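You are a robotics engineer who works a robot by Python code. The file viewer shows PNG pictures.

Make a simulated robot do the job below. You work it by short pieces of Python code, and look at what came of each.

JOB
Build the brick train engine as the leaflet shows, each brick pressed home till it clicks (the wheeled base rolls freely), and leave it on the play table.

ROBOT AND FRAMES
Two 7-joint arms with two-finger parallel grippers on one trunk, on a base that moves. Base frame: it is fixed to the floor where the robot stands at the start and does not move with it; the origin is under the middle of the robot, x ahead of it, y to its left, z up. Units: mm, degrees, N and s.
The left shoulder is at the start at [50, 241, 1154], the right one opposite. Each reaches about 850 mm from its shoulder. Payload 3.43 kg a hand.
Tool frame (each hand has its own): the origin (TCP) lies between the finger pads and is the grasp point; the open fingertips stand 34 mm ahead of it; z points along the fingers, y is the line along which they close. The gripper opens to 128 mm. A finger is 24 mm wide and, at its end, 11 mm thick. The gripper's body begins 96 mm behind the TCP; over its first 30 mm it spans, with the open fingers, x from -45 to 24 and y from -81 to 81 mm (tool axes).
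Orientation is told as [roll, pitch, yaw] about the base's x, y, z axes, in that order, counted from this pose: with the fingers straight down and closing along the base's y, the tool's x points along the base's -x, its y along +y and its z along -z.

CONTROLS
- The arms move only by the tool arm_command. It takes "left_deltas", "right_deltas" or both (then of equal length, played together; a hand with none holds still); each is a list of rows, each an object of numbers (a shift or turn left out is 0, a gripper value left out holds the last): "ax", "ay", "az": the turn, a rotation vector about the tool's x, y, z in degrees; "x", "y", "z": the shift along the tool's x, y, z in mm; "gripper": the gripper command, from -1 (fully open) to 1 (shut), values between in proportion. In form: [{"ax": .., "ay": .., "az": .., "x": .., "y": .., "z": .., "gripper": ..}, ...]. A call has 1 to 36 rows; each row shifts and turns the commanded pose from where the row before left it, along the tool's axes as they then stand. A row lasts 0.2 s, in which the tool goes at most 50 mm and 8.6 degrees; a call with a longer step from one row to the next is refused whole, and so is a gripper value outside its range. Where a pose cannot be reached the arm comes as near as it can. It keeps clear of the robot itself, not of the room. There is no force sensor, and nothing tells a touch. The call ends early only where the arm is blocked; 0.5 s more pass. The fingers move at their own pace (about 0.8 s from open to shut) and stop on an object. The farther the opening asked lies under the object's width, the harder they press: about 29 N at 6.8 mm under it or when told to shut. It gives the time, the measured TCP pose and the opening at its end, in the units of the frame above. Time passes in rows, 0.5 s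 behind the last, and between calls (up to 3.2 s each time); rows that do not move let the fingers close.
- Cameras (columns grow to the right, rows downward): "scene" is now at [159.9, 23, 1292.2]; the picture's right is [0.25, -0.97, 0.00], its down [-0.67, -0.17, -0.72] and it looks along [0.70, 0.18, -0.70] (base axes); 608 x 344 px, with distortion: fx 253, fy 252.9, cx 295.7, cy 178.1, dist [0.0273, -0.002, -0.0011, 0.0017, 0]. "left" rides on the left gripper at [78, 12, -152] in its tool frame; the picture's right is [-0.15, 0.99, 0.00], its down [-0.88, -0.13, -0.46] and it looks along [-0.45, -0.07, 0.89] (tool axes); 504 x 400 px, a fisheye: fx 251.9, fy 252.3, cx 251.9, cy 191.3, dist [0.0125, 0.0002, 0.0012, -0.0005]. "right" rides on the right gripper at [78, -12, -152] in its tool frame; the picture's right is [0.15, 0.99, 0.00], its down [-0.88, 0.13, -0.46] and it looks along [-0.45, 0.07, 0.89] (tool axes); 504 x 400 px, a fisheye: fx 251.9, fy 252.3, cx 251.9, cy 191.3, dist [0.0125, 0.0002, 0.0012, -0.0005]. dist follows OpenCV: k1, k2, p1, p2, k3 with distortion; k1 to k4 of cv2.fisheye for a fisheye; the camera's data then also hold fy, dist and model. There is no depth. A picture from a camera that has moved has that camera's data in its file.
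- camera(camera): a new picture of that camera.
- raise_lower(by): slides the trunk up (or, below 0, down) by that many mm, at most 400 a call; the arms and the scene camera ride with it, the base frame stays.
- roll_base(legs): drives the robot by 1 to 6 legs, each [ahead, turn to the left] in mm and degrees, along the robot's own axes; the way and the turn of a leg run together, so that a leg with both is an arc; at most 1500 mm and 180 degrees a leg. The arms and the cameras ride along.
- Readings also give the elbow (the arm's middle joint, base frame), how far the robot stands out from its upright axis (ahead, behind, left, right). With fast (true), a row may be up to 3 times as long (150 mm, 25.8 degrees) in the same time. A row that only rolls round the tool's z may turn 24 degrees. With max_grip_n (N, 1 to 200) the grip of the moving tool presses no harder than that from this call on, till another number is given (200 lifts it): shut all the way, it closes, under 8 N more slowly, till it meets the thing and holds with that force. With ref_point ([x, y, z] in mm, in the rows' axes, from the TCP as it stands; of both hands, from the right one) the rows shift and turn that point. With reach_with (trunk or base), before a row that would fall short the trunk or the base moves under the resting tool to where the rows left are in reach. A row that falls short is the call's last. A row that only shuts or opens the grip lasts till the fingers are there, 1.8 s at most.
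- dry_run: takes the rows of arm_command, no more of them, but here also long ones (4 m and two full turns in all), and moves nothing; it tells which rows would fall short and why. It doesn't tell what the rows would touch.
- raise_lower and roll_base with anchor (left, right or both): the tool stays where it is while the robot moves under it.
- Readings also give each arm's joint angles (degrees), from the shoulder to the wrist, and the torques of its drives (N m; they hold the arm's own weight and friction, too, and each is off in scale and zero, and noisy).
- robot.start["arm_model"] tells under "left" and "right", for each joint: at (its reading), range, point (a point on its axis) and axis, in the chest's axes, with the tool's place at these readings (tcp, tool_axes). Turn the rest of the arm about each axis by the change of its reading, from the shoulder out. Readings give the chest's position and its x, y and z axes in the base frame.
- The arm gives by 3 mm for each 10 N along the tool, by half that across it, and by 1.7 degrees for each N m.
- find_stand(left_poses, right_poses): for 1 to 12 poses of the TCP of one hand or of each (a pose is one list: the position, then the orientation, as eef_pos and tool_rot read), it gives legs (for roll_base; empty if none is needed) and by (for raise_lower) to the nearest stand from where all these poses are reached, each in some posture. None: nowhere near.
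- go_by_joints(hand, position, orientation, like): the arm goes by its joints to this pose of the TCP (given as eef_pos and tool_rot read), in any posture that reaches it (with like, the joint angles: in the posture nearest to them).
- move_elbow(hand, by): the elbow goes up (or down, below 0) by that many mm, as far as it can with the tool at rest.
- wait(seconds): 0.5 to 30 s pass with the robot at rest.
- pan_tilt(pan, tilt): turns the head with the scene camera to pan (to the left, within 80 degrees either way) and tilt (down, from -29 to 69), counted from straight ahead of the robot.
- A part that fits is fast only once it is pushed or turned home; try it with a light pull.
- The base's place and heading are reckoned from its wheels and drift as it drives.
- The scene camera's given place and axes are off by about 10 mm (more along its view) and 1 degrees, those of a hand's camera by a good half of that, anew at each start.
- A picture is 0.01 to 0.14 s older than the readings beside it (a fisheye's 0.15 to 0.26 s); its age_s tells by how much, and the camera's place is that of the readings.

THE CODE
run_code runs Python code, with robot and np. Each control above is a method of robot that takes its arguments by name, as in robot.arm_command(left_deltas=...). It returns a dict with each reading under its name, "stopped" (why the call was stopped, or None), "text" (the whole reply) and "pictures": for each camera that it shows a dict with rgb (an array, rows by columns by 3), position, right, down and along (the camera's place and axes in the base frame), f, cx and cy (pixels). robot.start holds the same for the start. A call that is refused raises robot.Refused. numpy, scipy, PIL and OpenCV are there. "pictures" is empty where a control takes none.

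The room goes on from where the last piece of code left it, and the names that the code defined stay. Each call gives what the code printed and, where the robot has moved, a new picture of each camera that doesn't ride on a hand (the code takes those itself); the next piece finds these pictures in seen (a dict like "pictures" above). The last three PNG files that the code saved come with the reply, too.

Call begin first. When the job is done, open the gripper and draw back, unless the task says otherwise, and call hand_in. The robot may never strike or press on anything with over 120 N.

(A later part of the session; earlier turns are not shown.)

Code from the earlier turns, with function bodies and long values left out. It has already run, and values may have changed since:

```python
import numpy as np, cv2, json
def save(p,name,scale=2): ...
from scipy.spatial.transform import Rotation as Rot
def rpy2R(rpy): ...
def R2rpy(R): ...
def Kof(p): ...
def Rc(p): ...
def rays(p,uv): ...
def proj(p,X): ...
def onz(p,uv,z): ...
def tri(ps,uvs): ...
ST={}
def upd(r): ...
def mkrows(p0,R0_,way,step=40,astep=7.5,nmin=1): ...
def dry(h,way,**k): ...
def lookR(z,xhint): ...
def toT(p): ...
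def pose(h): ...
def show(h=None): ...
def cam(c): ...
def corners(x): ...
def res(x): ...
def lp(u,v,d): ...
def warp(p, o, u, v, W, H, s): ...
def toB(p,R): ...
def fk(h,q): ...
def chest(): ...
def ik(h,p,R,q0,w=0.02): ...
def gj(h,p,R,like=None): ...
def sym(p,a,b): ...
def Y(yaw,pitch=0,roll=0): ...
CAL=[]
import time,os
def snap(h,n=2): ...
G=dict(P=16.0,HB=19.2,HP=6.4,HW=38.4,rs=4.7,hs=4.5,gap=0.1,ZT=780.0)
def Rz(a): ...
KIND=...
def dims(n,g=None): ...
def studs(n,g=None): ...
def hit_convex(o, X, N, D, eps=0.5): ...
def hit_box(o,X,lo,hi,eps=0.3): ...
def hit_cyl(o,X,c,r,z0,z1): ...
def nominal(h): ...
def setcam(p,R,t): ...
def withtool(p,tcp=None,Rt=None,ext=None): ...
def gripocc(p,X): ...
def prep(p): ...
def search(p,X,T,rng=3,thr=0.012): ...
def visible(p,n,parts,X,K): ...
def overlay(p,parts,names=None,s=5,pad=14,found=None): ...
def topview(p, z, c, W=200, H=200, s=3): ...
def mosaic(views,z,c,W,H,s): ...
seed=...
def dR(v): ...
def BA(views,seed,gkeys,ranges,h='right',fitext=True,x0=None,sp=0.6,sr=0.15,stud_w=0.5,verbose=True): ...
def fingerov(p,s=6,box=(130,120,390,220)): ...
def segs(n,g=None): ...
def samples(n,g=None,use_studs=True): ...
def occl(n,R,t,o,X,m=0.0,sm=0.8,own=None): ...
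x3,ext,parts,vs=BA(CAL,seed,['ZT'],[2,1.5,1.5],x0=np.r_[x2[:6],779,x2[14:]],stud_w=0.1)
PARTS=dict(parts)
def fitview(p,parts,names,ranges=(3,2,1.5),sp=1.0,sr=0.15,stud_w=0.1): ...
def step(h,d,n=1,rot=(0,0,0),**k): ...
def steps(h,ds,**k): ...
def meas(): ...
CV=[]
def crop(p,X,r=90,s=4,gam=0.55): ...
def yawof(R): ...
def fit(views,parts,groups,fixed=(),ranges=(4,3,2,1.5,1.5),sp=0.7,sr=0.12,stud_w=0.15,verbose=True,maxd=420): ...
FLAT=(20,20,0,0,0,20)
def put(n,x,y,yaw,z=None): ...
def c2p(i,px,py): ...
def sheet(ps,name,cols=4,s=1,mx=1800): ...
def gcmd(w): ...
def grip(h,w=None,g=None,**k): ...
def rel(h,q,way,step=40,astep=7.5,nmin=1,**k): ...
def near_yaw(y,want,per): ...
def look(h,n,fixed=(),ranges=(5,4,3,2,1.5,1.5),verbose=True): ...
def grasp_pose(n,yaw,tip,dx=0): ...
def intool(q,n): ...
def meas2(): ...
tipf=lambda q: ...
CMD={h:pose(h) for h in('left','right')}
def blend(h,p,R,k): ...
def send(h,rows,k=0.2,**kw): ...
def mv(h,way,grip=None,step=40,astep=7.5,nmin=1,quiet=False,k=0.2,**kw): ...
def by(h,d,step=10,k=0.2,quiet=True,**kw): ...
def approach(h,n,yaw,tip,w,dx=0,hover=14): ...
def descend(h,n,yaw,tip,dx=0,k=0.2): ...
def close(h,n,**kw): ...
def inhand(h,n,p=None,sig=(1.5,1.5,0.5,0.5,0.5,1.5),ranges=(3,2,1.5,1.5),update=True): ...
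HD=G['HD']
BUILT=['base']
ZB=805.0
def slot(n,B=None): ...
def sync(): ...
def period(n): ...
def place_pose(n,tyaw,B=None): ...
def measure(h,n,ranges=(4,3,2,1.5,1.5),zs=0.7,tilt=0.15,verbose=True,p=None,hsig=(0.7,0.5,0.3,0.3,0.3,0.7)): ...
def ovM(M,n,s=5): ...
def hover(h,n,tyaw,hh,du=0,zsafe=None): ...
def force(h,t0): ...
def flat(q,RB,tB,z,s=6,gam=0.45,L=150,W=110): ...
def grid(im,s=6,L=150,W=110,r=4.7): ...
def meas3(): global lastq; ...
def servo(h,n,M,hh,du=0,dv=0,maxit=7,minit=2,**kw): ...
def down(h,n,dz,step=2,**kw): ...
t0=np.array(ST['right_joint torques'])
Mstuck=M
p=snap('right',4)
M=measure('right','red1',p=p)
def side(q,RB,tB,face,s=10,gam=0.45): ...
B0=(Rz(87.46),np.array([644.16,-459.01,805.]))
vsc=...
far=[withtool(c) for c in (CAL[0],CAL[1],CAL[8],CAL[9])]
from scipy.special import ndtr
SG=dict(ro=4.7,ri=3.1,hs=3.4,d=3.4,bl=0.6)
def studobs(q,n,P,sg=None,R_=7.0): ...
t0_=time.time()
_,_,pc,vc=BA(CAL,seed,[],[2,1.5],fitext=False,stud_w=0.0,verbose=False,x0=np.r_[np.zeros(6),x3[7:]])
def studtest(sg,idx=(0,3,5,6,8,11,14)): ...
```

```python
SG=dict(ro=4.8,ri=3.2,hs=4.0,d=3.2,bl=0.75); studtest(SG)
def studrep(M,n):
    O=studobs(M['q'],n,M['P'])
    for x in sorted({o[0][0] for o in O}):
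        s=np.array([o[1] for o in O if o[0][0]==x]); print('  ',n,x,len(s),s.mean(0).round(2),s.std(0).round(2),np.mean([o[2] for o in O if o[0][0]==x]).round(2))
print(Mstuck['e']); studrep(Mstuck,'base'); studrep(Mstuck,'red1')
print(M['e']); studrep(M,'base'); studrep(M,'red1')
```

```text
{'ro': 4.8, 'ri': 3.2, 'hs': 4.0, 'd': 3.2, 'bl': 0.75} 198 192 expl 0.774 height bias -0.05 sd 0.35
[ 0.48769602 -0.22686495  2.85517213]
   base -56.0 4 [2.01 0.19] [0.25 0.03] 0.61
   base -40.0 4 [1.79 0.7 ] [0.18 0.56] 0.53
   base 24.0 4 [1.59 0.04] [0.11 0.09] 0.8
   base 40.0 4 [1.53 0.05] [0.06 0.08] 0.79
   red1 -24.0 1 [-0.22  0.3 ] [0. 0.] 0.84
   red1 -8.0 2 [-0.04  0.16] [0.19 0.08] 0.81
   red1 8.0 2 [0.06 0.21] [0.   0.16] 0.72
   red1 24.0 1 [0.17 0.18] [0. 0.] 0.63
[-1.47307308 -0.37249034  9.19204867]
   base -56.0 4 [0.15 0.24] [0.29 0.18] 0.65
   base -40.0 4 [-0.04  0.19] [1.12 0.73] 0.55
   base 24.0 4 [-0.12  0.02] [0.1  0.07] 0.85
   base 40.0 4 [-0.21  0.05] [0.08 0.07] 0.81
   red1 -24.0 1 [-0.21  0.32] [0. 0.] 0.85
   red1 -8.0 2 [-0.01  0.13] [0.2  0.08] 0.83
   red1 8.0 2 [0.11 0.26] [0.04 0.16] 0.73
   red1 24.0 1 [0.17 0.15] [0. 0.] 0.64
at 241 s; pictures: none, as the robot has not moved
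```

```python
from scipy.spatial import cKDTree
G.update(hs=3.8)
def fit(views,parts,groups,fixed=(),ranges=(4,3,2,1.5,1.5),sp=0.7,sr=0.12,stud_w=1.6,verbose=True,maxd=420):
    for p in views: prep(p)
    ng=len(groups); nv=len(views); sig=np.r_[np.ravel([g[1] for g in groups]),np.tile([sp]*3+[sr]*3,nv)].astype(float); free=np.where(sig>0)[0]
    cen=[parts[g[0][0]][1] for g in groups]; names=[n for g in groups for n in g[0]]+list(fixed)
    def un(x):
        P=dict(parts)
        for i,g in enumerate(groups):
            D=dR(x[6*i+3:6*i+6])
            for n in g[0]: P[n]=(D@parts[n][0],cen[i]+x[6*i:6*i+3]+D@(parts[n][1]-cen[i]))
        return P,[withtool(p,p['tcp']+x[6*(ng+i):6*(ng+i)+3],dR(x[6*(ng+i)+3:6*(ng+i)+6])@p['Rt']) for i,p in enumerate(views)]
    SM={}
    for n in names: X,T,K=samples(n); SM[n]=(X[K!=1],T[K!=1],K[K!=1])
    x=np.zeros(len(sig)); SO=[{} for _ in views]
    for ir,rg in enumerate(ranges):
        P,vs=un(x); obs=[]
        for iv,q in enumerate(vs):
            o=[]
            for n in names:
                R,t=P[n]
                if np.linalg.norm(t-q['position'])>maxd: continue
                X,T,K=SM[n]; Xw=X@R.T+t; uv,nv_,b,ok=search(q,Xw,T@R.T,rg); vis=visible(q,n,P,Xw,K); ok&=vis
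                w=np.where(K==2,0.7,1)*np.clip(b/0.05,0,1)
                if KIND[n][2] in('HP','HD'):
                    ol=R.T@(q['position']-t); a_,b_,_=dims(n)
                    nearf=((np.abs(X[:,0])>a_-.01)&(np.sign(X[:,0])*ol[0]>a_+3))|((np.abs(X[:,1])>b_-.01)&(np.sign(X[:,1])*ol[1]>b_+3))
                    if n=='base': ok&=(K!=2)&~nearf
                    else: w=np.where(nearf,w*0.4,w)
                if ok.sum()>3: o.append((n,X[ok],uv[ok],nv_[ok],w[ok]))
                if stud_w and ir in(len(ranges)-3,len(ranges)-1) and np.linalg.norm(t-q['position'])<330:
                    O=[s for s in studobs(q,n,P) if s[2]>0.45 and np.abs(s[1]).max()<2.3]
                    if O:
                        C=np.array([s[0] for s in O]); U=proj(q,(C+np.array([[*s[1],0] for s in O]))@R.T+t); ws=stud_w*np.clip((np.array([s[2] for s in O])-0.3)/0.5,0,1)
                        SO[iv][n]=(n,np.r_[C,C],np.r_[U,U],np.repeat(np.eye(2),len(O),0),np.r_[ws,ws])
                if n in SO[iv]: o.append(SO[iv][n])
            obs.append(o)
        def f(x):
            P,vs=un(x); return np.concatenate([((proj(q,np.vstack([a[1]@P[a[0]][0].T+P[a[0]][1] for a in o]))-np.vstack([a[2] for a in o]))*np.vstack([a[3] for a in o])).sum(1) for q,o in zip(vs,obs) if o])
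        w0=np.concatenate([a[4] for o in obs for a in o]); r=f(x); J=np.array([(f(x+1e-3*np.eye(len(x))[j])-r)/1e-3 for j in free]).T; dx=np.zeros(len(free)); pr=1/sig[free]
        c=np.where(w0>1.001,max(0.8,rg/3),max(0.4,rg/3))
        for k in range(8):
            w=w0**2/(1+((r+J@dx)/c)**2); Hs=J.T@(J*w[:,None])+np.diag(pr**2); dx=-np.linalg.solve(Hs,J.T@(w*r)+pr**2*x[free])
        x[free]+=dx
    P,vs=un(x); r=r+J@dx; lab=np.concatenate([[a[0]]*len(a[4]) for o in obs for a in o]); fit.med={}
    for n in names:
        m=(lab==n)&(w0>0.3)
        if m.any(): fit.med[n]=round(float(np.median(np.abs(r[m]))),2)
    if verbose:
        for i,g in enumerate(groups):
            n=g[0][0]; print(' ',n,P[n][1].round(2),Rot.from_matrix(P[n][0]).as_euler('xyz',degrees=True).round(2),'d',x[6*i:6*i+6].round(2),'med',fit.med.get(n))
    return P,vs
for pp in (Mstuck['q'],M['q']):
    for off in(-1.5,0,1.5):
        put('base',645,-459.8+off,87.35,ZB); t1=time.time(); Mx=measure('right','red1',p=pp); 
print(time.time()-t1)
q=inhand('right','red1')
M=measure('right','red1'); M=servo('right','red1',M,6)
```

```text
err u,v,z [-1.05 -0.28  3.09] yaw -0.03 lean [-0.57  0.16] | slip [ 0.09  0.09 -0.05] base [ 645.  -457.5  805.1] 87.32 | tcp-cmd [ 1.2  2.2 -6.1]
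err u,v,z [-1.35 -0.3   3.17] yaw -0.01 lean [-0.58  0.16] | slip [ 0.09  0.09 -0.05] base [ 645.  -457.2  805. ] 87.3 | tcp-cmd [ 1.2  2.2 -6.1]
err u,v,z [-1.45 -0.3   3.2 ] yaw -0.01 lean [-0.58  0.16] | slip [ 0.09  0.09 -0.05] base [ 645.  -457.1  805. ] 87.29 | tcp-cmd [ 1.2  2.2 -6.1]
err u,v,z [-1.5  -0.42  9.42] yaw -0.12 lean [-0.15 -0.03] | slip [ 0.08  0.09 -0.02] base [ 645.5 -460.1  805.2] 87.43 | tcp-cmd [ 2.  -0.5  0.4]
err u,v,z [-1.5  -0.42  9.43] yaw -0.12 lean [-0.15 -0.03] | slip [ 0.08  0.09 -0.02] base [ 645.5 -460.1  805.2] 87.42 | tcp-cmd [ 2.  -0.5  0.4]
err u,v,z [-1.51 -0.42  9.44] yaw -0.13 lean [-0.15 -0.03] | slip [ 0.08  0.09 -0.02] base [ 645.5 -460.   805.2] 87.43 | tcp-cmd [ 2.  -0.5  0.4]
0.7157020568847656
in hand [ 1.35  0.   42.39] [-1.000e-02  4.000e-02 -9.045e+01] w 62.4
err u,v,z [-1.58 -0.43  9.5 ] yaw -0.07 lean [-0.23 -0.05] | slip [ 0.01  0.01 -0.03] base [ 644.9 -460.7  805.2] 87.38 | tcp-cmd [ 1.4 -1.3  0.4]
err u,v,z [ 0.69 -0.15  6.3 ] yaw 0.01 lean [-0.22 -0.05] | slip [ 0.02  0.01 -0.02] base [ 644.4 -461.   805.5] 87.27 | tcp-cmd [ 1.1 -0.9  1. ]
err u,v,z [-0.39  0.16  5.32] yaw -0.03 lean [-0.23 -0.05] | slip [ 0.03  0.01 -0.03] base [ 644.1 -460.2  805.3] 87.34 | tcp-cmd [ 0.7 -0.4 -0. ]
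at 244 s; pictures: scene
```

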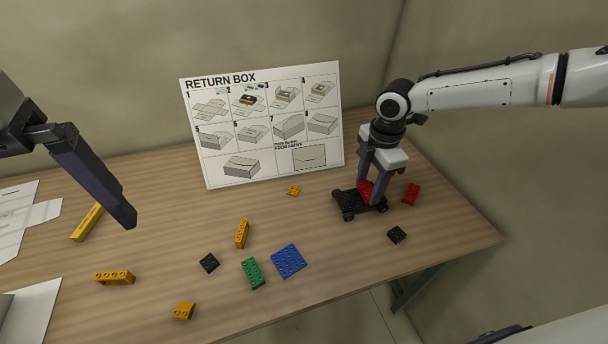

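```python
t0=np.array(ST['right_joint torques'])
for dz in(2,2,2,2,2,2):
    M=down('right','red1',dz); print('   F',force('right',t0).round(1))
sheet([ovM(M,'red1')],'a.png')
```

```text
err u,v,z [0.08 0.32 2.94] yaw -0.05 lean [-0.26 -0.06] | slip [ 0.02  0.   -0.04] base [ 645.  -461.   804.8] 87.32 | tcp-cmd [ 1.5 -0.7 -0.9]
   F [-1.5 -0.8  1.7]
err u,v,z [-0.11 -0.03  3.13] yaw -0.1 lean [-0.25  0.05] | slip [ 0.03  0.   -0.04] base [ 643.1 -460.7  805.5] 87.42 | tcp-cmd [-0.1 -0.6  2. ]
   F [-1.5 -0.7 -1.5]
err u,v,z [ 0.11 -0.02  2.45] yaw -0.09 lean [-0.26  0.05] | slip [ 0.02  0.   -0.04] base [ 645.1 -459.7  805. ] 87.4 | tcp-cmd [1.9 0.6 2.8]
   F [-1.1 -1.1 -3.6]
err u,v,z [ 0.12 -0.01  2.36] yaw -0.13 lean [-0.26  0.05] | slip [ 0.01  0.01 -0.05] base [ 645.1 -459.7  805. ] 87.44 | tcp-cmd [1.9 0.6 4.7]
   F [ 0.  -0.5 -8.1]
err u,v,z [ 0.11 -0.02  2.14] yaw -0.12 lean [-0.35  0.05] | slip [ 0.01  0.01 -0.05] base [ 645.  -459.2  805. ] 87.45 | tcp-cmd [1.8 1.  6.5]
   F [  0.8  -0.5 -12.2]
err u,v,z [ 0.15 -0.02  1.91] yaw -0.09 lean [-0.36  0.15] | slip [ 0.01  0.01 -0.05] base [ 645.1 -459.4  805. ] 87.33 | tcp-cmd [1.8 0.9 8.3]
   F [  1.5  -0.6 -15.4]
at 249 s; pictures: scene, a.png
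```

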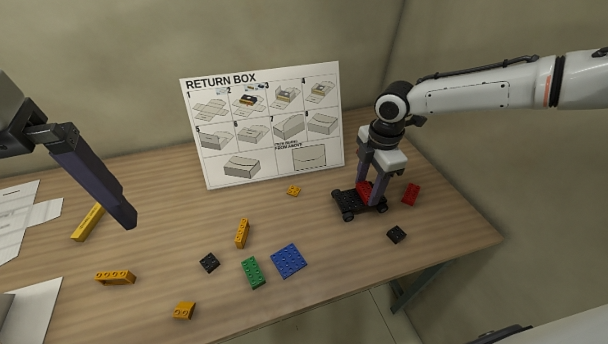

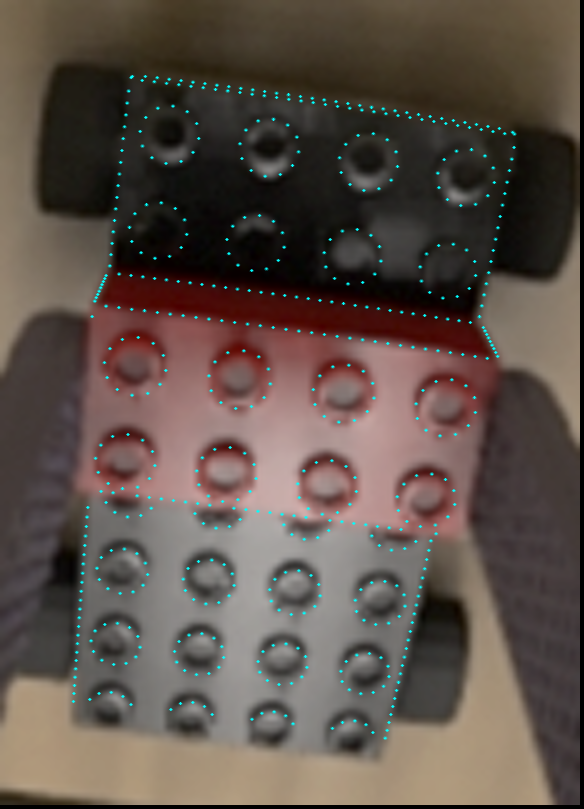

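```python
for dz in(2,2,2,2,2,2):
    M=down('right','red1',dz); print('   F',force('right',t0).round(1))
    if M['e'][2]<0.2: break
sheet([ovM(M,'red1')],'a.png')
```

```text
err u,v,z [-0.01 -0.02 -0.3 ] yaw -0.13 lean [-0.34  0.06] | slip [ 0.03  0.01 -0.06] base [ 644.8 -460.1  805.6] 87.38 | tcp-cmd [ 1.6 -0.   8.6]
   F [  1.3  -0.4 -14.3]
at 250 s; pictures: scene, a.png
```

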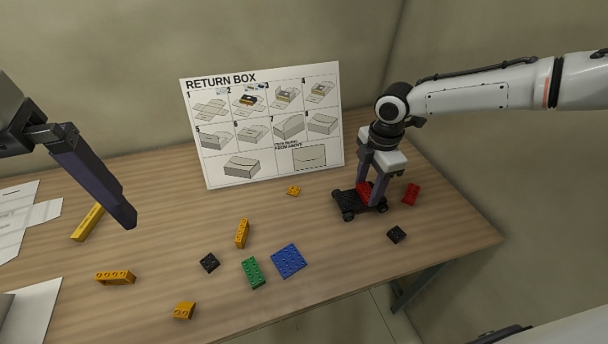

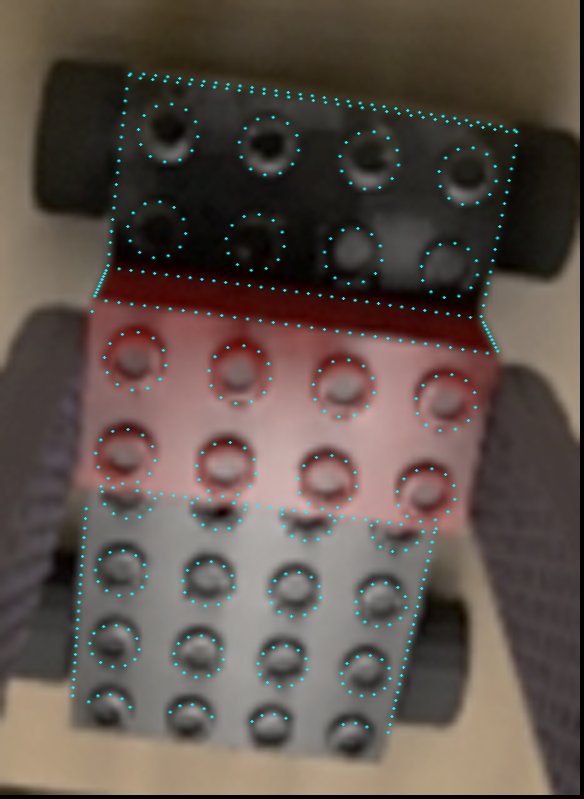

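```python
M=down('right','red1',3); 
def defl(h): return pose(h)[0]-CMD[h][0]
by('right',(0,0,defl('right')[2]),step=3,k=0); M=measure('right','red1')
by('right',(0,0,5),step=2,k=0); M=measure('right','red1',zs=6,tilt=2)
by('right',(0,0,-5),step=1.5,k=0); M=measure('right','red1')
```

```text
err u,v,z [ 0.07 -0.01 -0.61] yaw -0.1 lean [-0.34  0.06] | slip [ 0.02  0.02 -0.06] base [ 643.7 -459.3  805.3] 87.35 | tcp-cmd [ 0.5  0.9 11. ]
err u,v,z [ 0.11 -0.08 -0.66] yaw -0.07 lean [-0.35  0.06] | slip [ 0.03 -0.02 -0.06] base [ 643.8 -461.   805.5] 87.31 | tcp-cmd [ 0.6 -0.8  0.2]
err u,v,z [ 0.23  0.01 -1.12] yaw -0.17 lean [-0.73  0.26] | slip [-0.    0.01 -0.05] base [ 644.4 -459.4  811.8] 87.46 | tcp-cmd [1.3 1.  1.2]
err u,v,z [ 0.09 -0.06 -0.64] yaw -0.06 lean [-0.26 -0.03] | slip [ 0.03 -0.   -0.06] base [ 644.4 -461.3  805.2] 87.41 | tcp-cmd [ 1.3 -1.  -0.1]
at 256 s; pictures: scene
```

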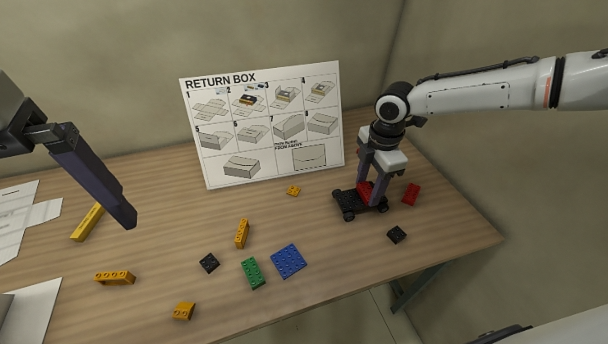

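```python
def release(h,n,w,up=45):
    grip(h,w); 
    if n not in BUILT: BUILT.append(n)
    sync(); by(h,(0,0,up),step=12)
def locate(h,p=None,ranges=(6,5,4,3,2,1.5,1.5),sig=(20,20,0.3,0,0,10)):
    p=p or snap(h); sync(); P,vs=fit([p],PARTS,[(BUILT,sig)],ranges=ranges); PARTS['base']=P['base']; sync(); return vs[0],P
release('right','red1',84)
q,P=locate('right'); a=overlay(q,P,BUILT,s=4)
upd(robot.move_elbow(hand='right',by=45)); show('right'); CMD['right']=pose('right')
q=approach('right','red2',39,7,88); sheet([a,overlay(q,PARTS,['red2'],pad=40)],'a.png')
```

```text
base [ 645.01 -461.11  804.99] [ 0.    0.   87.49] d [ 0.56  0.17 -0.01  0.    0.    0.08] med 0.21
right [ 643.7 -475.1  897.5] [ 0.  -0.2 87.8] w 83.5 el [ 415. -611. 1274.] q [111, 51, -135, 93, 104, -61, -53] chest 1213
!! elbow y -661.0
right [ 620.6 -609.   850.8] [-0.1  0.  39.3] w 88.7 el [ 356. -661. 1219.] q [95, 66, -122, 83, 96, -63, -24] chest 1217
  red2 [ 620.78 -608.72  779.29] [  0.     0.   -51.05] d [ 0.55 -0.06  0.    0.    0.   -0.19] med 0.14
at 263 s; pictures: scene, a.png
```

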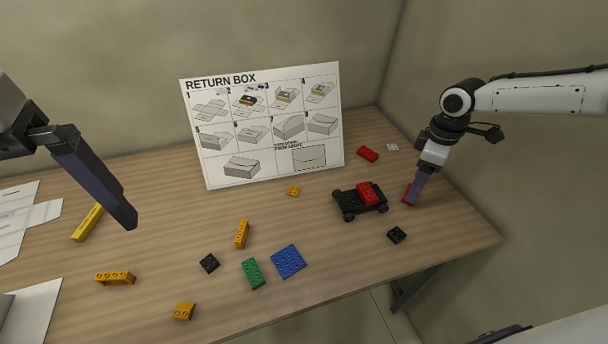

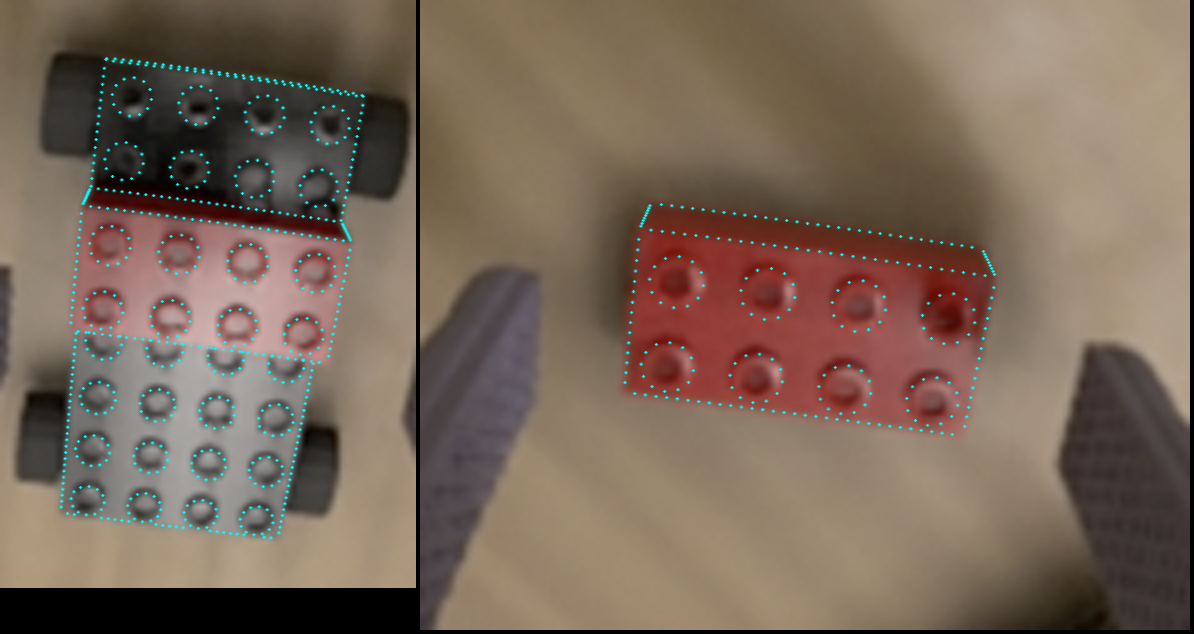

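```python
print(ST['stands out'])
q=descend('right','red2',39,7)
q=close('right','red2'); a=overlay(q,PARTS,['red2'],pad=30)
by('right',(0,0,30)); q=inhand('right','red2')
hover('right','red2',87,28,du=-2.5,zsafe=905)
M=measure('right','red2'); sheet([a,ovM(M,'red2')],'a.png')
```

```text
[514.0, 280.0, 508.0, 582.0]
!! elbow y -656.0
  red2 [ 620.73 -608.48  779.29] [  0.     0.   -51.06] d [-0.05  0.24  0.    0.    0.   -0.01] med 0.18
in tool [ 0.26  0.98 41.09] tool [ 621.5 -609.1  820.4] [-0.  -0.  38.9] brick yaw -51.06 cmd [ 620.9 -608.8  820.3]
  red2 [ 621.13 -609.29  779.29] [  0.    0.  -51.4] d [ 0.41 -0.82  0.    0.    0.   -0.35] med 0.16
width 62.8 held [ 0.53  0.08 41.3 ] [-1.10e-01 -1.00e-02 -9.03e+01]
!! elbow y -659.0
in hand [ 0.44  0.1  41.5 ] [-2.700e-01 -9.000e-02 -9.042e+01] w 62.8
right [ 643.2 -511.5  881.8] [ 0.2 -0.2 88.1] w 62.8 el [ 391. -635. 1224.] q [95, 59, -115, 89, 94, -69, -58] chest 1218
err u,v,z [-3.14 -1.21 28.98] yaw 0.38 lean [ 0.08 -0.12] | slip [ 0.2  -0.21 -0.07] base [ 644.3 -460.8  805.4] 87.44 | tcp-cmd [ 0.3 -0.1  1.1]
at 271 s; pictures: scene, a.png
```

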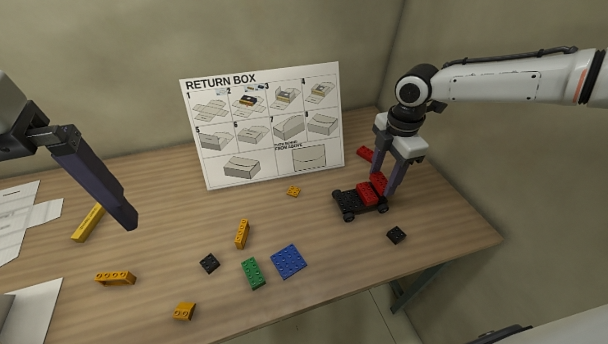

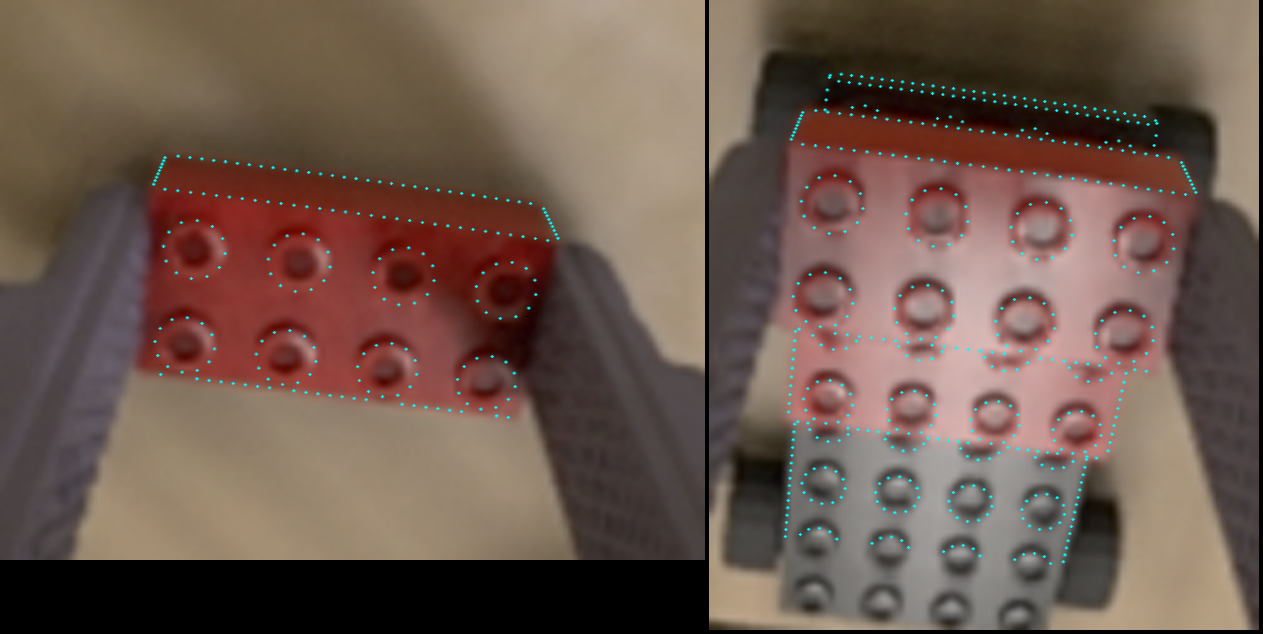

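```python
def press(h,n,M,maxd=16,first=3,**kw):
    t0=np.array(ST[h+'_joint torques']); M=down(h,n,first,**kw)
    for i in range(14):
        d=defl(h)[2]
        if d>maxd: break
        if M['e'][2]<0.7 and d>5: print('home'); break
        if d>6 and M['e'][2]>2.6 and np.abs(M['e'][:2]).max()>0.7: print('not aligned'); break
        M=down(h,n,2,**kw); print('      F',force(h,t0).round(1))
    return M
M=servo('right','red2',M,7,du=-2.5,maxit=1)
M=servo('right','red2',M,6,du=-0.1,minit=1)
```

```text
err u,v,z [-1.71 -0.21  6.01] yaw -0.16 lean [ 0.17 -0.13] | slip [ 0.18 -0.23 -0.07] base [ 643.8 -461.7  805.6] 87.57 | tcp-cmd [ 0.1 -0.2  0.3]
err u,v,z [-0.89  0.46  6.79] yaw -0.15 lean [ 0.17 -0.13] | slip [ 0.19 -0.22 -0.09] base [ 644.  -459.9  805.6] 87.55 | tcp-cmd [-0.2  0.8  1.1]
err u,v,z [-0.06  0.26  5.96] yaw 0.22 lean [ 0.17 -0.23] | slip [ 0.2  -0.22 -0.1 ] base [ 643.6 -460.   805.4] 87.68 | tcp-cmd [-0.6  0.8  0.6]
at 274 s; pictures: scene
```

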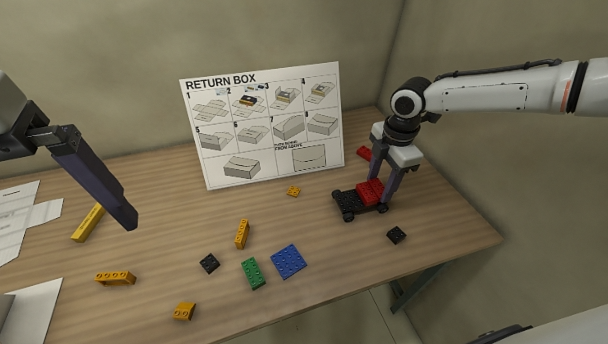

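```python
M=press('right','red2',M); sheet([ovM(M,'red2')],'a.png')
```

```text
err u,v,z [-0.52  1.03  4.93] yaw 0.18 lean [0.27 0.07] | slip [ 0.18 -0.22 -0.07] base [ 645.2 -459.2  805.7] 87.57 | tcp-cmd [0.  1.3 2.8]
err u,v,z [-0.47  1.    4.85] yaw 0.15 lean [0.26 0.27] | slip [ 0.18 -0.19 -0.07] base [ 645.1 -459.8  805.6] 87.74 | tcp-cmd [-0.1  0.6  4.7]
      F [ 2.4 -0.3 -6.3]
err u,v,z [0.24 1.   3.61] yaw 0.07 lean [0.27 0.37] | slip [ 0.18 -0.2  -0.07] base [ 644.7 -460.1  805.4] 87.82 | tcp-cmd [-0.4  1.1  5.2]
      F [  3.8  -0.1 -10.5]
err u,v,z [-0.45  0.73  4.73] yaw 0.16 lean [0.36 0.47] | slip [ 0.18 -0.2  -0.07] base [ 643.7 -459.9  805.6] 87.83 | tcp-cmd [-1.3  0.7  8.6]
      F [  2.8  -0.2 -12.2]
not aligned
at 278 s; pictures: scene, a.png
```

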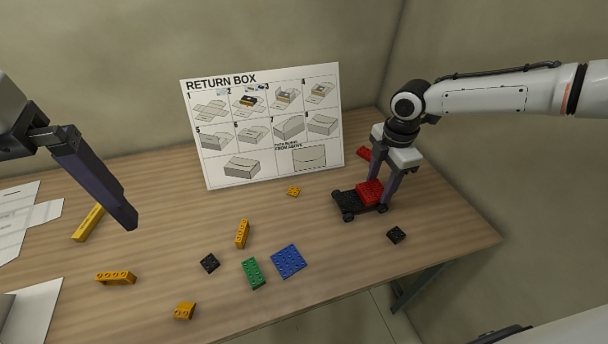

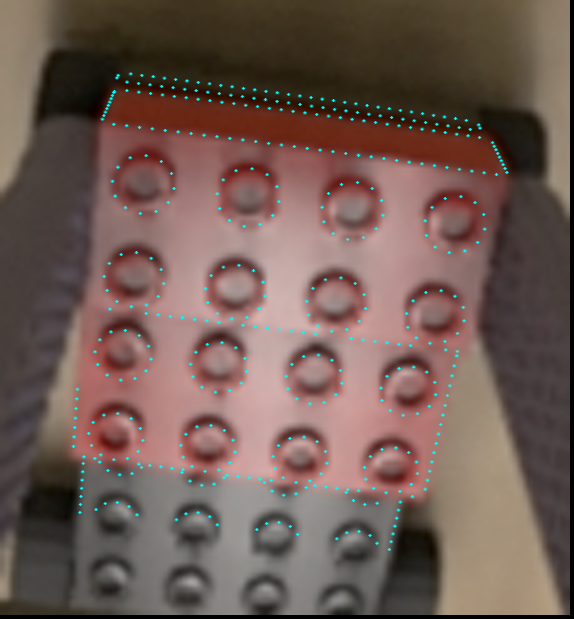

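```python
ZS=3.6
def lateral(M):
    # horizontal error in world, corrected along the view ray for the known contact height
    q=M['q']; t=M['P'][M['n']][1]; d=t-q['position']; k=d[:2]/-d[2]
    return M['ew'][:2]+k*1.2*np.clip(M['e'][2]-ZS,-1.2,1.2)*(M['e'][2]>2.4)
_measure=measure
def measure(h,n,zs=1.5,**kw):
    M=_measure(h,n,zs=zs,**kw); M['n']=n; return M
def seat(h,n,M,tries=6,tol=0.6,**kw):
    for i in range(tries):
        for j in range(5):
            d=defl(h)[2]
            if d>1.6: break
            M=down(h,n,float(np.clip(M['e'][2]-ZS+2.2-max(d,0),1,5)),**kw)
        e=lateral(M); print('  contact: lateral',(M['P']['base'][0][:2,:2].T@e).round(2),'defl',defl(h)[2].round(1))
        if np.linalg.norm(e)<tol and abs(M['ey'])<0.7: return M,True
        up=defl(h)[2]+2; c=CMD[h][0]; Rn=Rz(-M['ey']*0.7)@CMD[h][1]
        mv(h,[(c+[0,0,up],None),(c+[*(-0.8*e),up],Rn)],step=5,k=0,quiet=True); M=measure(h,n,ranges=(3,2,1.5,1.5),**kw)
    return M,False
M,ok=seat('right','red2',M)
```

```text
Traceback (most recent call last):
  File "code51", line 21, in <module>
    M,ok=seat('right','red2',M)
         ~~~~^^^^^^^^^^^^^^^^^^
  File "code51", line 16, in seat
    e=lateral(M); print('  contact: lateral',(M['P']['base'][0][:2,:2].T@e).round(2),'defl',defl(h)[2].round(1))
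  File "code51", line 5, in lateral
    q=M['q']; t=M['P'][M['n']][1]; d=t-q['position']; k=d[:2]/-d[2]
                       ~^^^^^
KeyError: 'n'
at 278 s; pictures: none, as the robot has not moved
```

```python
M['n']='red2'; M,ok=seat('right','red2',M)
```

```text
contact: lateral [0.06 0.81] defl 8.6
err u,v,z [0.   1.21 7.03] yaw -0.13 lean [ 0.05 -0.23] | slip [ 0.18 -0.23 -0.11] base [ 644.8 -460.1  806.4] 88.04 | tcp-cmd [-0.6  0.8  1. ]
err u,v,z [0.41 0.13 2.49] yaw -0.02 lean [ 0.16 -0.03] | slip [ 0.15 -0.21 -0.08] base [ 643.9 -461.7  805.6] 87.97 | tcp-cmd [-0.6 -0.4  0.3]
err u,v,z [0.45 0.11 2.29] yaw -0.04 lean [ 0.16 -0.03] | slip [ 0.15 -0.21 -0.07] base [ 644.  -461.6  805.6] 87.88 | tcp-cmd [-0.6 -0.2  1.1]
err u,v,z [0.45 0.1  2.29] yaw -0.05 lean [ 0.16 -0.03] | slip [ 0.16 -0.23 -0.07] base [ 644.1 -461.6  805.6] 87.88 | tcp-cmd [-0.5 -0.3  2.1]
  contact: lateral [0.45 0.1 ] defl 2.1
at 283 s; pictures: scene
```

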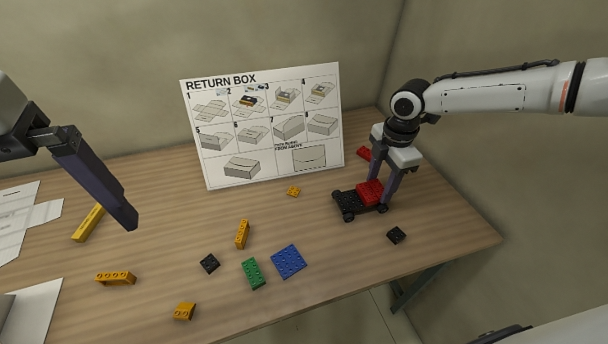

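```python
M=press('right','red2',M); sheet([ovM(M,'red2')],'a.png')
```

```text
err u,v,z [0.36 0.11 2.26] yaw -0.05 lean [ 0.25 -0.03] | slip [ 0.16 -0.2  -0.06] base [ 643.8 -461.7  805.4] 88.07 | tcp-cmd [-0.5 -0.3  4.9]
err u,v,z [0.15 0.08 2.43] yaw -0.11 lean [0.15 0.06] | slip [ 0.16 -0.2  -0.07] base [ 644.9 -460.9  806.1] 88.12 | tcp-cmd [0.5 0.2 7.8]
      F [ 1.8 -0.4 -8.9]
err u,v,z [0.22 0.08 2.1 ] yaw -0.11 lean [ 0.15 -0.03] | slip [ 0.16 -0.19 -0.07] base [ 644.8 -460.4  806.3] 88.11 | tcp-cmd [0.5 0.7 9.6]
      F [  2.3  -0.4 -12.7]
err u,v,z [-0.82 -0.14  0.31] yaw 0.03 lean [ 0.31 -0.03] | slip [ 0.27 -0.23 -0.01] base [ 643.7 -459.3  806. ] 87.96 | tcp-cmd [-0.6  1.   9.6]
      F [  2.4  -0.6 -11.3]
home
at 287 s; pictures: scene, a.png
```

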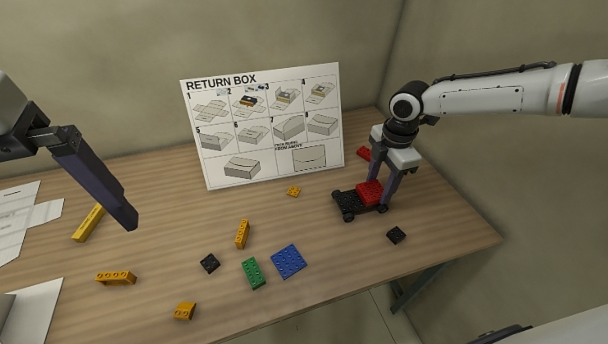

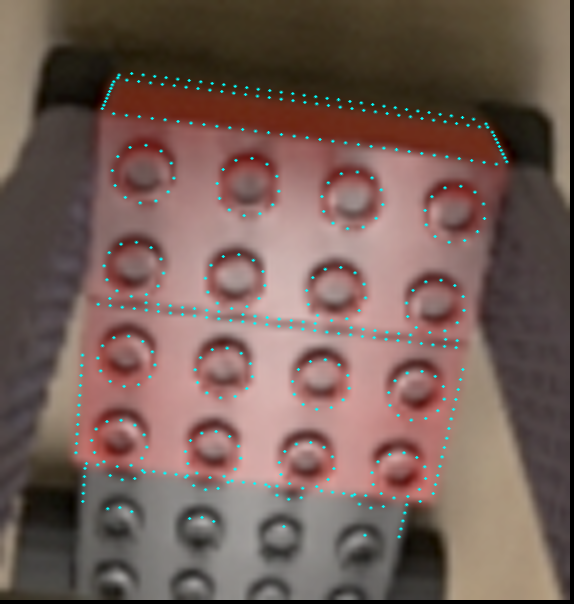

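```python
def visible(p,n,parts,X,K):
    v=~gripocc(p,X)
    for m,(R,t) in parts.items():
        if m!=n and np.linalg.norm(t-parts[n][1])>200: continue
        if m==n: v&=~occl(m,R,t,p['position'],X,own=(K==1))
        else:
            v&=~occl(m,R,t,p['position'],X,m=-0.15)
            a,b,H=dims(m); Xl=(X-t)@R; Hn=dims(n)[2]
            if abs((t[2]+H)-(parts[n][1][2]+Hn))<3: v&=~((np.abs(Xl[:,0])<a+2)&(np.abs(Xl[:,1])<b+2)&(np.abs(Xl[:,2]-H)<3.3)&(K!=1))
    return v
def finish(h,n,extra=3,lift=5):
    M=down(h,n,extra)
    by(h,(0,0,defl(h)[2]),step=3,k=0); M=measure(h,n)
    by(h,(0,0,lift),step=2,k=0); M2=measure(h,n,zs=6,tilt=2,ranges=(5,4,3,2,1.5,1.5)); print('PULL TEST: base rose',(M2['P']['base'][1][2]-M['P']['base'][1][2]).round(1),'gap change',(M2['e'][2]-M['e'][2]).round(1))
    by(h,(0,0,-lift),step=1.5,k=0); M=measure(h,n); return M,M2
M,M2=finish('right','red2')
if M2['P']['base'][1][2]>808.5:
    release('right','red2',84); q,P=locate('right'); sheet([ovM(M2,'red2'),overlay(q,P,BUILT,s=5)],'a.png')
```

```text
err u,v,z [ 0.02 -0.01 -0.53] yaw 0.01 lean [ 0.19 -0.04] | slip [ 0.21 -0.2  -0.08] base [ 643.7 -459.6  806.2] 87.7 | tcp-cmd [-0.9  1.3 11.9]
err u,v,z [-0.25 -0.07 -0.06] yaw 0.14 lean [ 0.29 -0.13] | slip [ 0.21 -0.23 -0.08] base [ 643.4 -461.5  806.9] 87.92 | tcp-cmd [-0.9 -0.7  1.2]
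err u,v,z [-0.03 -0.01 -0.41] yaw 0.11 lean [ 0.71 -0.31] | slip [ 0.21 -0.23 -0.08] base [ 643.6 -461.6  812.1] 87.91 | tcp-cmd [-0.8 -0.7  0.7]
PULL TEST: base rose 5.2 gap change -0.3
err u,v,z [-0.19 -0.02 -0.14] yaw 0.09 lean [ 0.29 -0.13] | slip [ 0.2  -0.2  -0.08] base [ 644.7 -461.3  806.7] 87.96 | tcp-cmd [ 0.4 -0.5  0.9]
  base [ 644.88 -462.37  805.05] [ 0.    0.   87.58] d [ 0.19 -1.11  0.05  0.    0.   -0.39] med 0.13
at 295 s; pictures: scene, a.png
```

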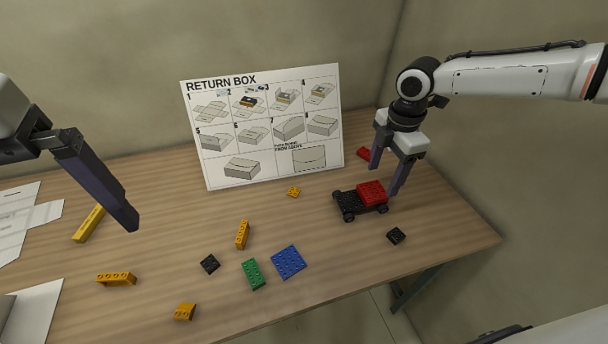

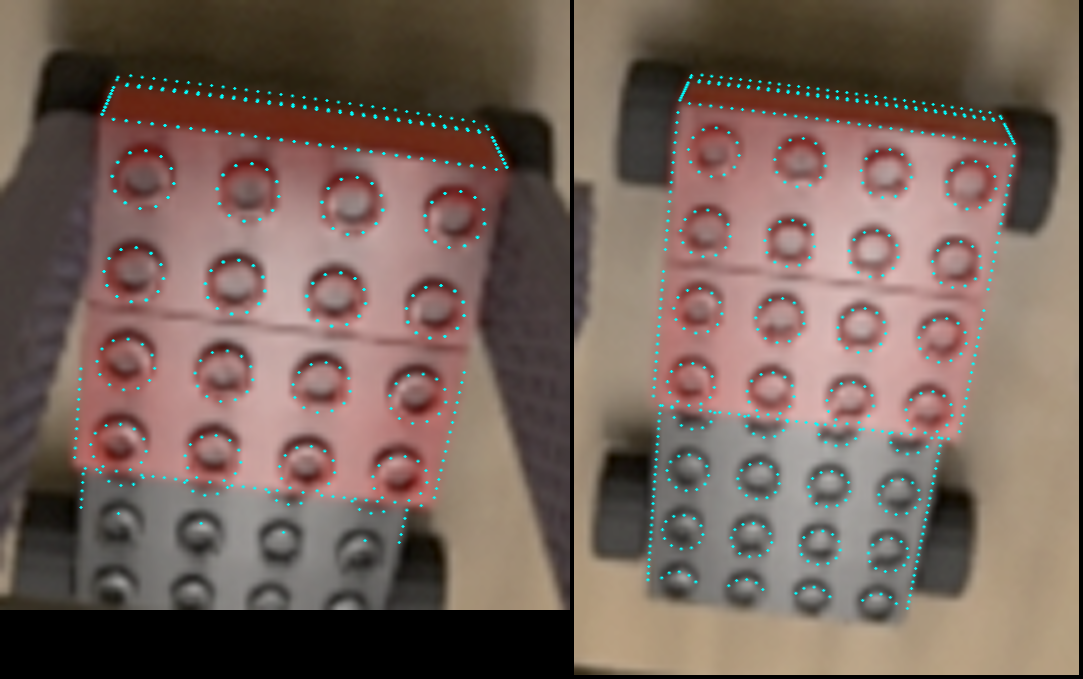

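```python
mv('right',[(CMD['right'][0]+[0,0,50],None),([600,-450,960],Y(20))])
def drive(legs):
    r=upd(robot.roll_base(legs=legs)); print(r['stopped'],chest()[0].round(1),round(yawof(chest()[1]),1),ST['stands out'])
    for h in CMD: CMD[h]=pose(h)
    show()
drive([[110,0],[0,7]])
def relocate(h,views=None,ranges=(8,7,6,5,4,3,2,1.5,1.5),skip=()):
    names=[n for n in PARTS if n not in skip]; P,vs=fit(views or [snap(h)],PARTS,[(names,(15,15,0,0,0,2))],ranges=ranges); print(fit.med); PARTS.update(P); sync(); return vs[0]
mv('right',([700,-500,950],Y(0)))
q=relocate('right',skip=('white','slope','win1')); save(q,'b.png'); sheet([overlay(q,PARTS,s=3)],'a.png')
```

```text
right [ 598.5 -449.1  961.6] [-0.3  0.  20.1] w 83.6 el [ 374. -645. 1250.] q [104, 61, -112, 107, 94, -80, 26] chest 1218
None [ 264.  -144.8 1217.4] 8.5 [486.0, 280.0, 508.0, 573.0]
left [ 606.7   79.5 1128.7] [-0.1 -0.2  8.4] w 127.8 el [ 448.  336. 1332.] q [120, 45, -96, 115, 116, -94, 70] chest 1217
right [ 744.6 -389.9  960.6] [-0.2  0.  27.4] w 83.6 el [ 548. -614. 1250.] q [104, 61, -112, 107, 94, -80, 25] chest 1217
!! elbow y -668.0
right [ 701.  -498.9  951.1] [-0.3 -0.  -0.2] w 83.6 el [ 454. -668. 1223.] q [104, 82, -111, 112, 89, -83, 39] chest 1217
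  blue [ 550.13 -226.24  779.29] [ 0.    0.   14.09] d [ 0.79  1.23  0.    0.    0.   -0.1 ] med None
{'red1': 0.18, 'oplate': 0.36, 'base': 0.28, 'red2': 0.25, 'blk2': 0.64, 'red3': 0.44}
at 303 s; pictures: scene, b.png, a.png
```

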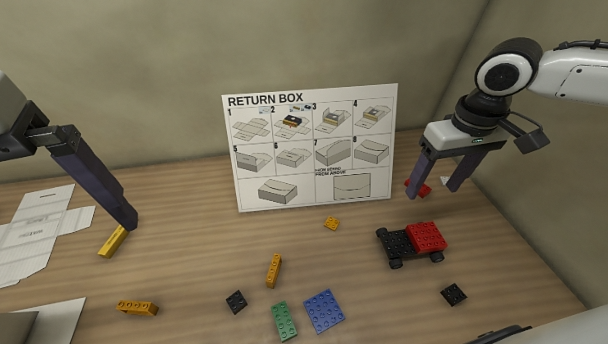

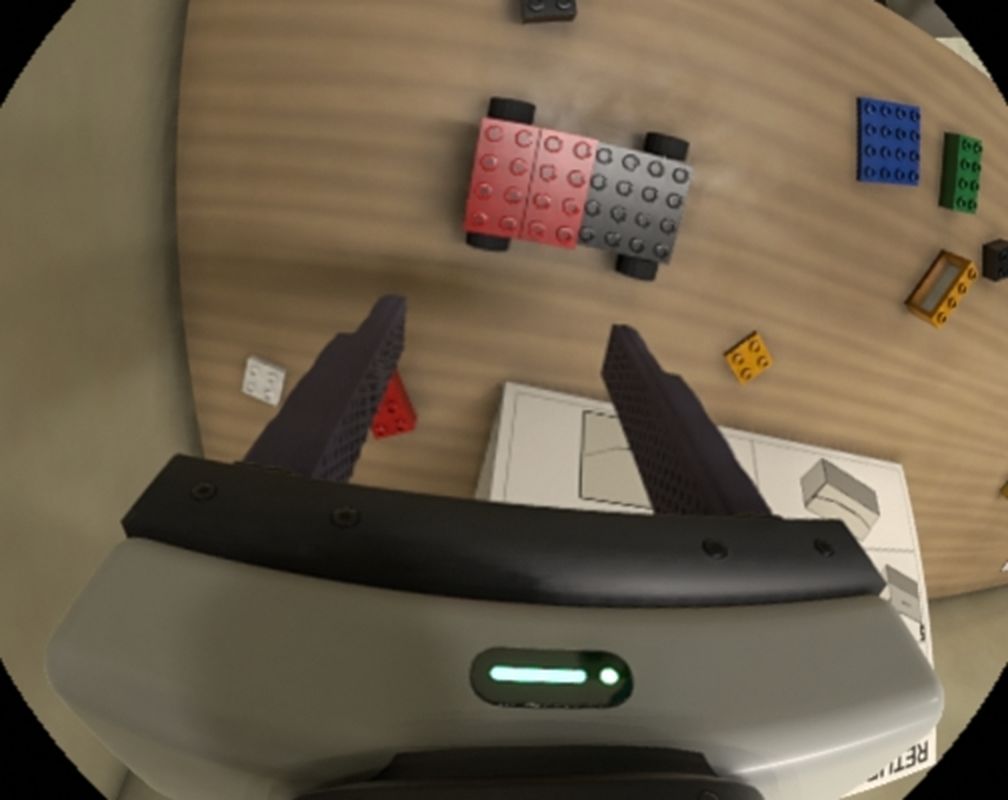

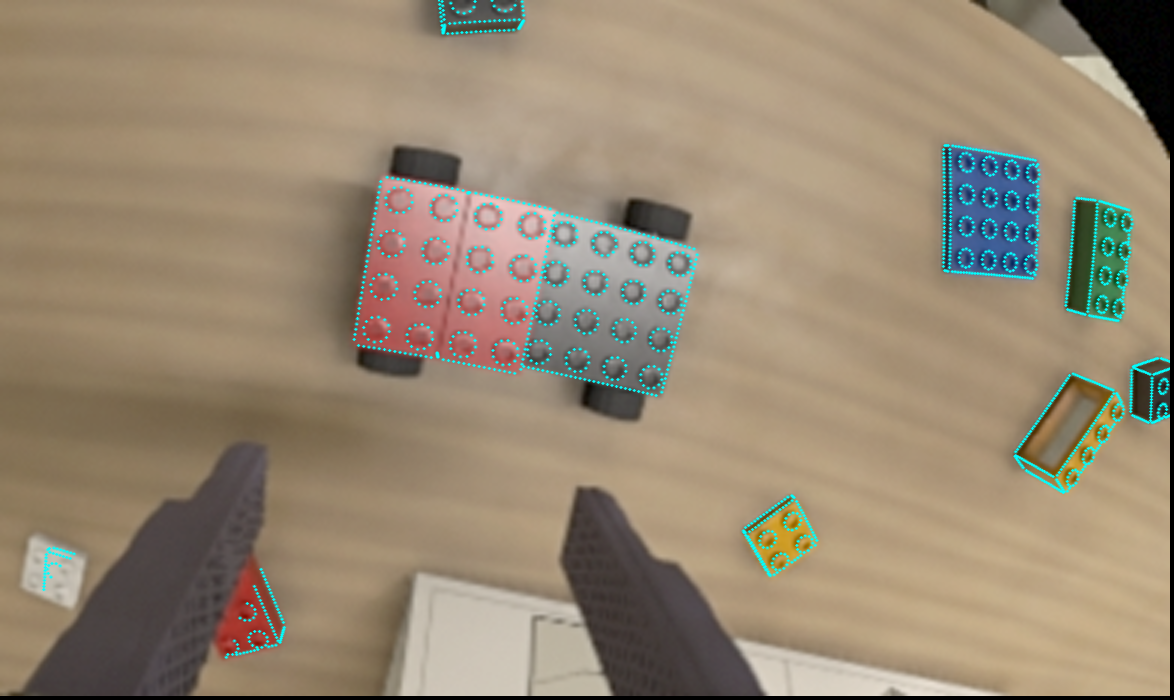

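```python
print(onz(q,[(90,125),(100,220),(94,10)],779.3).round(), onz(q,np.array([(248,355),(286,368),(279,407),(241,395)])/2,784).round(1))
upd(robot.move_elbow(hand='right',by=90)); show('right'); CMD['right']=pose('right'); print(ST['stands out'])
W=onz(q,np.array([(248,355),(286,368),(279,407),(241,395)])/2-.25,784); c=W.mean(0); d=(W[3]-W[0]+W[2]-W[1]); put('white',c[0],c[1],np.degrees(np.arctan2(d[1],d[0])))
P,vs=fit([q],PARTS,[(['white'],FLAT)],sp=0,sr=0); PARTS.update(P)
S=cam('scene'); save(S,'a.png',2)
```

```text
[[ 712. -745.  779.]
 [ 885. -751.  779.]
 [ 540. -743.  779.]] [[ 791.7 -686.6  784. ]
 [ 798.9 -654.1  784. ]
 [ 834.7 -663.1  784. ]
 [ 828.5 -697.2  784. ]]
right [ 700.7 -498.4  951.3] [-0.2 -0.1 -0.2] w 83.6 el [ 458. -665. 1257.] q [134, 78, -144, 112, 93, -77, 39] chest 1216
[426.0, 280.0, 507.0, 609.0]
  white [ 812.86 -676.47  779.29] [  0.    0.  -16.7] d [-0.23 -0.82  0.    0.    0.   -1.57] med 0.07
at 304 s; pictures: scene, a.png
```

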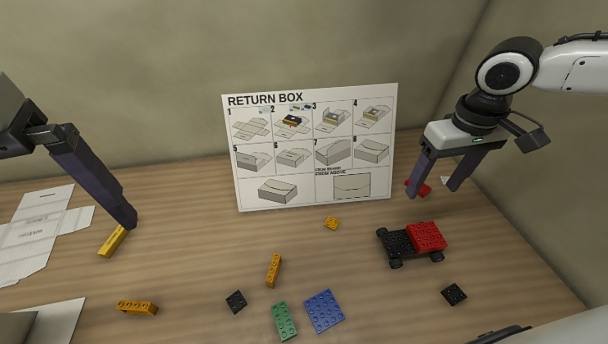

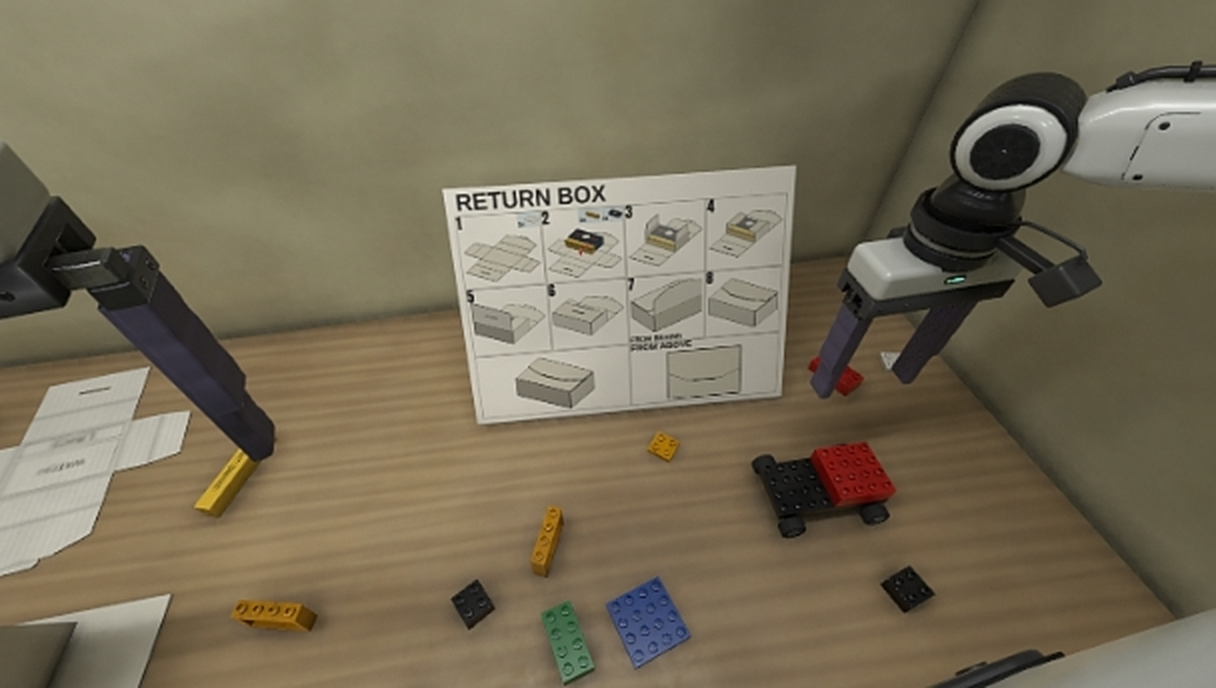

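```python
Rw=Rot.from_euler('x',-5,degrees=True).as_matrix()@Y(-98); print(Rw.round(2))
grip('right',60)
mv('right',[([750,-520,940],Y(-50)),([790,-580,920],Rw)]); print(ST['stands out'])
mv('right',([810,-655,870],Rw)); print(ST['stands out'])
q=look('right','white'); save(q,'b.png'); sheet([overlay(q,PARTS,['white'],pad=40)],'a.png')
```

```text
[[ 0.14  0.99  0.  ]
 [ 0.99 -0.14 -0.09]
 [-0.09  0.01 -1.  ]]
right [ 788.9 -582.   919.6] [  0.5  -4.8 -97.9] w 60.4 el [ 511. -638. 1236.] q [103, 70, -119, 84, 92, -76, 119] chest 1220
[525.0, 280.0, 508.0, 587.0]
right [ 810.1 -655.8  869.1] [  0.3  -4.7 -97.7] w 60.4 el [ 532. -629. 1218.] q [93, 66, -120, 62, 99, -67, 102] chest 1221
[535.0, 280.0, 508.0, 626.0]
  white [ 813.33 -675.62  779.29] [  0.     0.   -16.23] d [0.48 0.85 0.   0.   0.   0.47] med 0.4
at 310 s; pictures: scene, b.png, a.png
```

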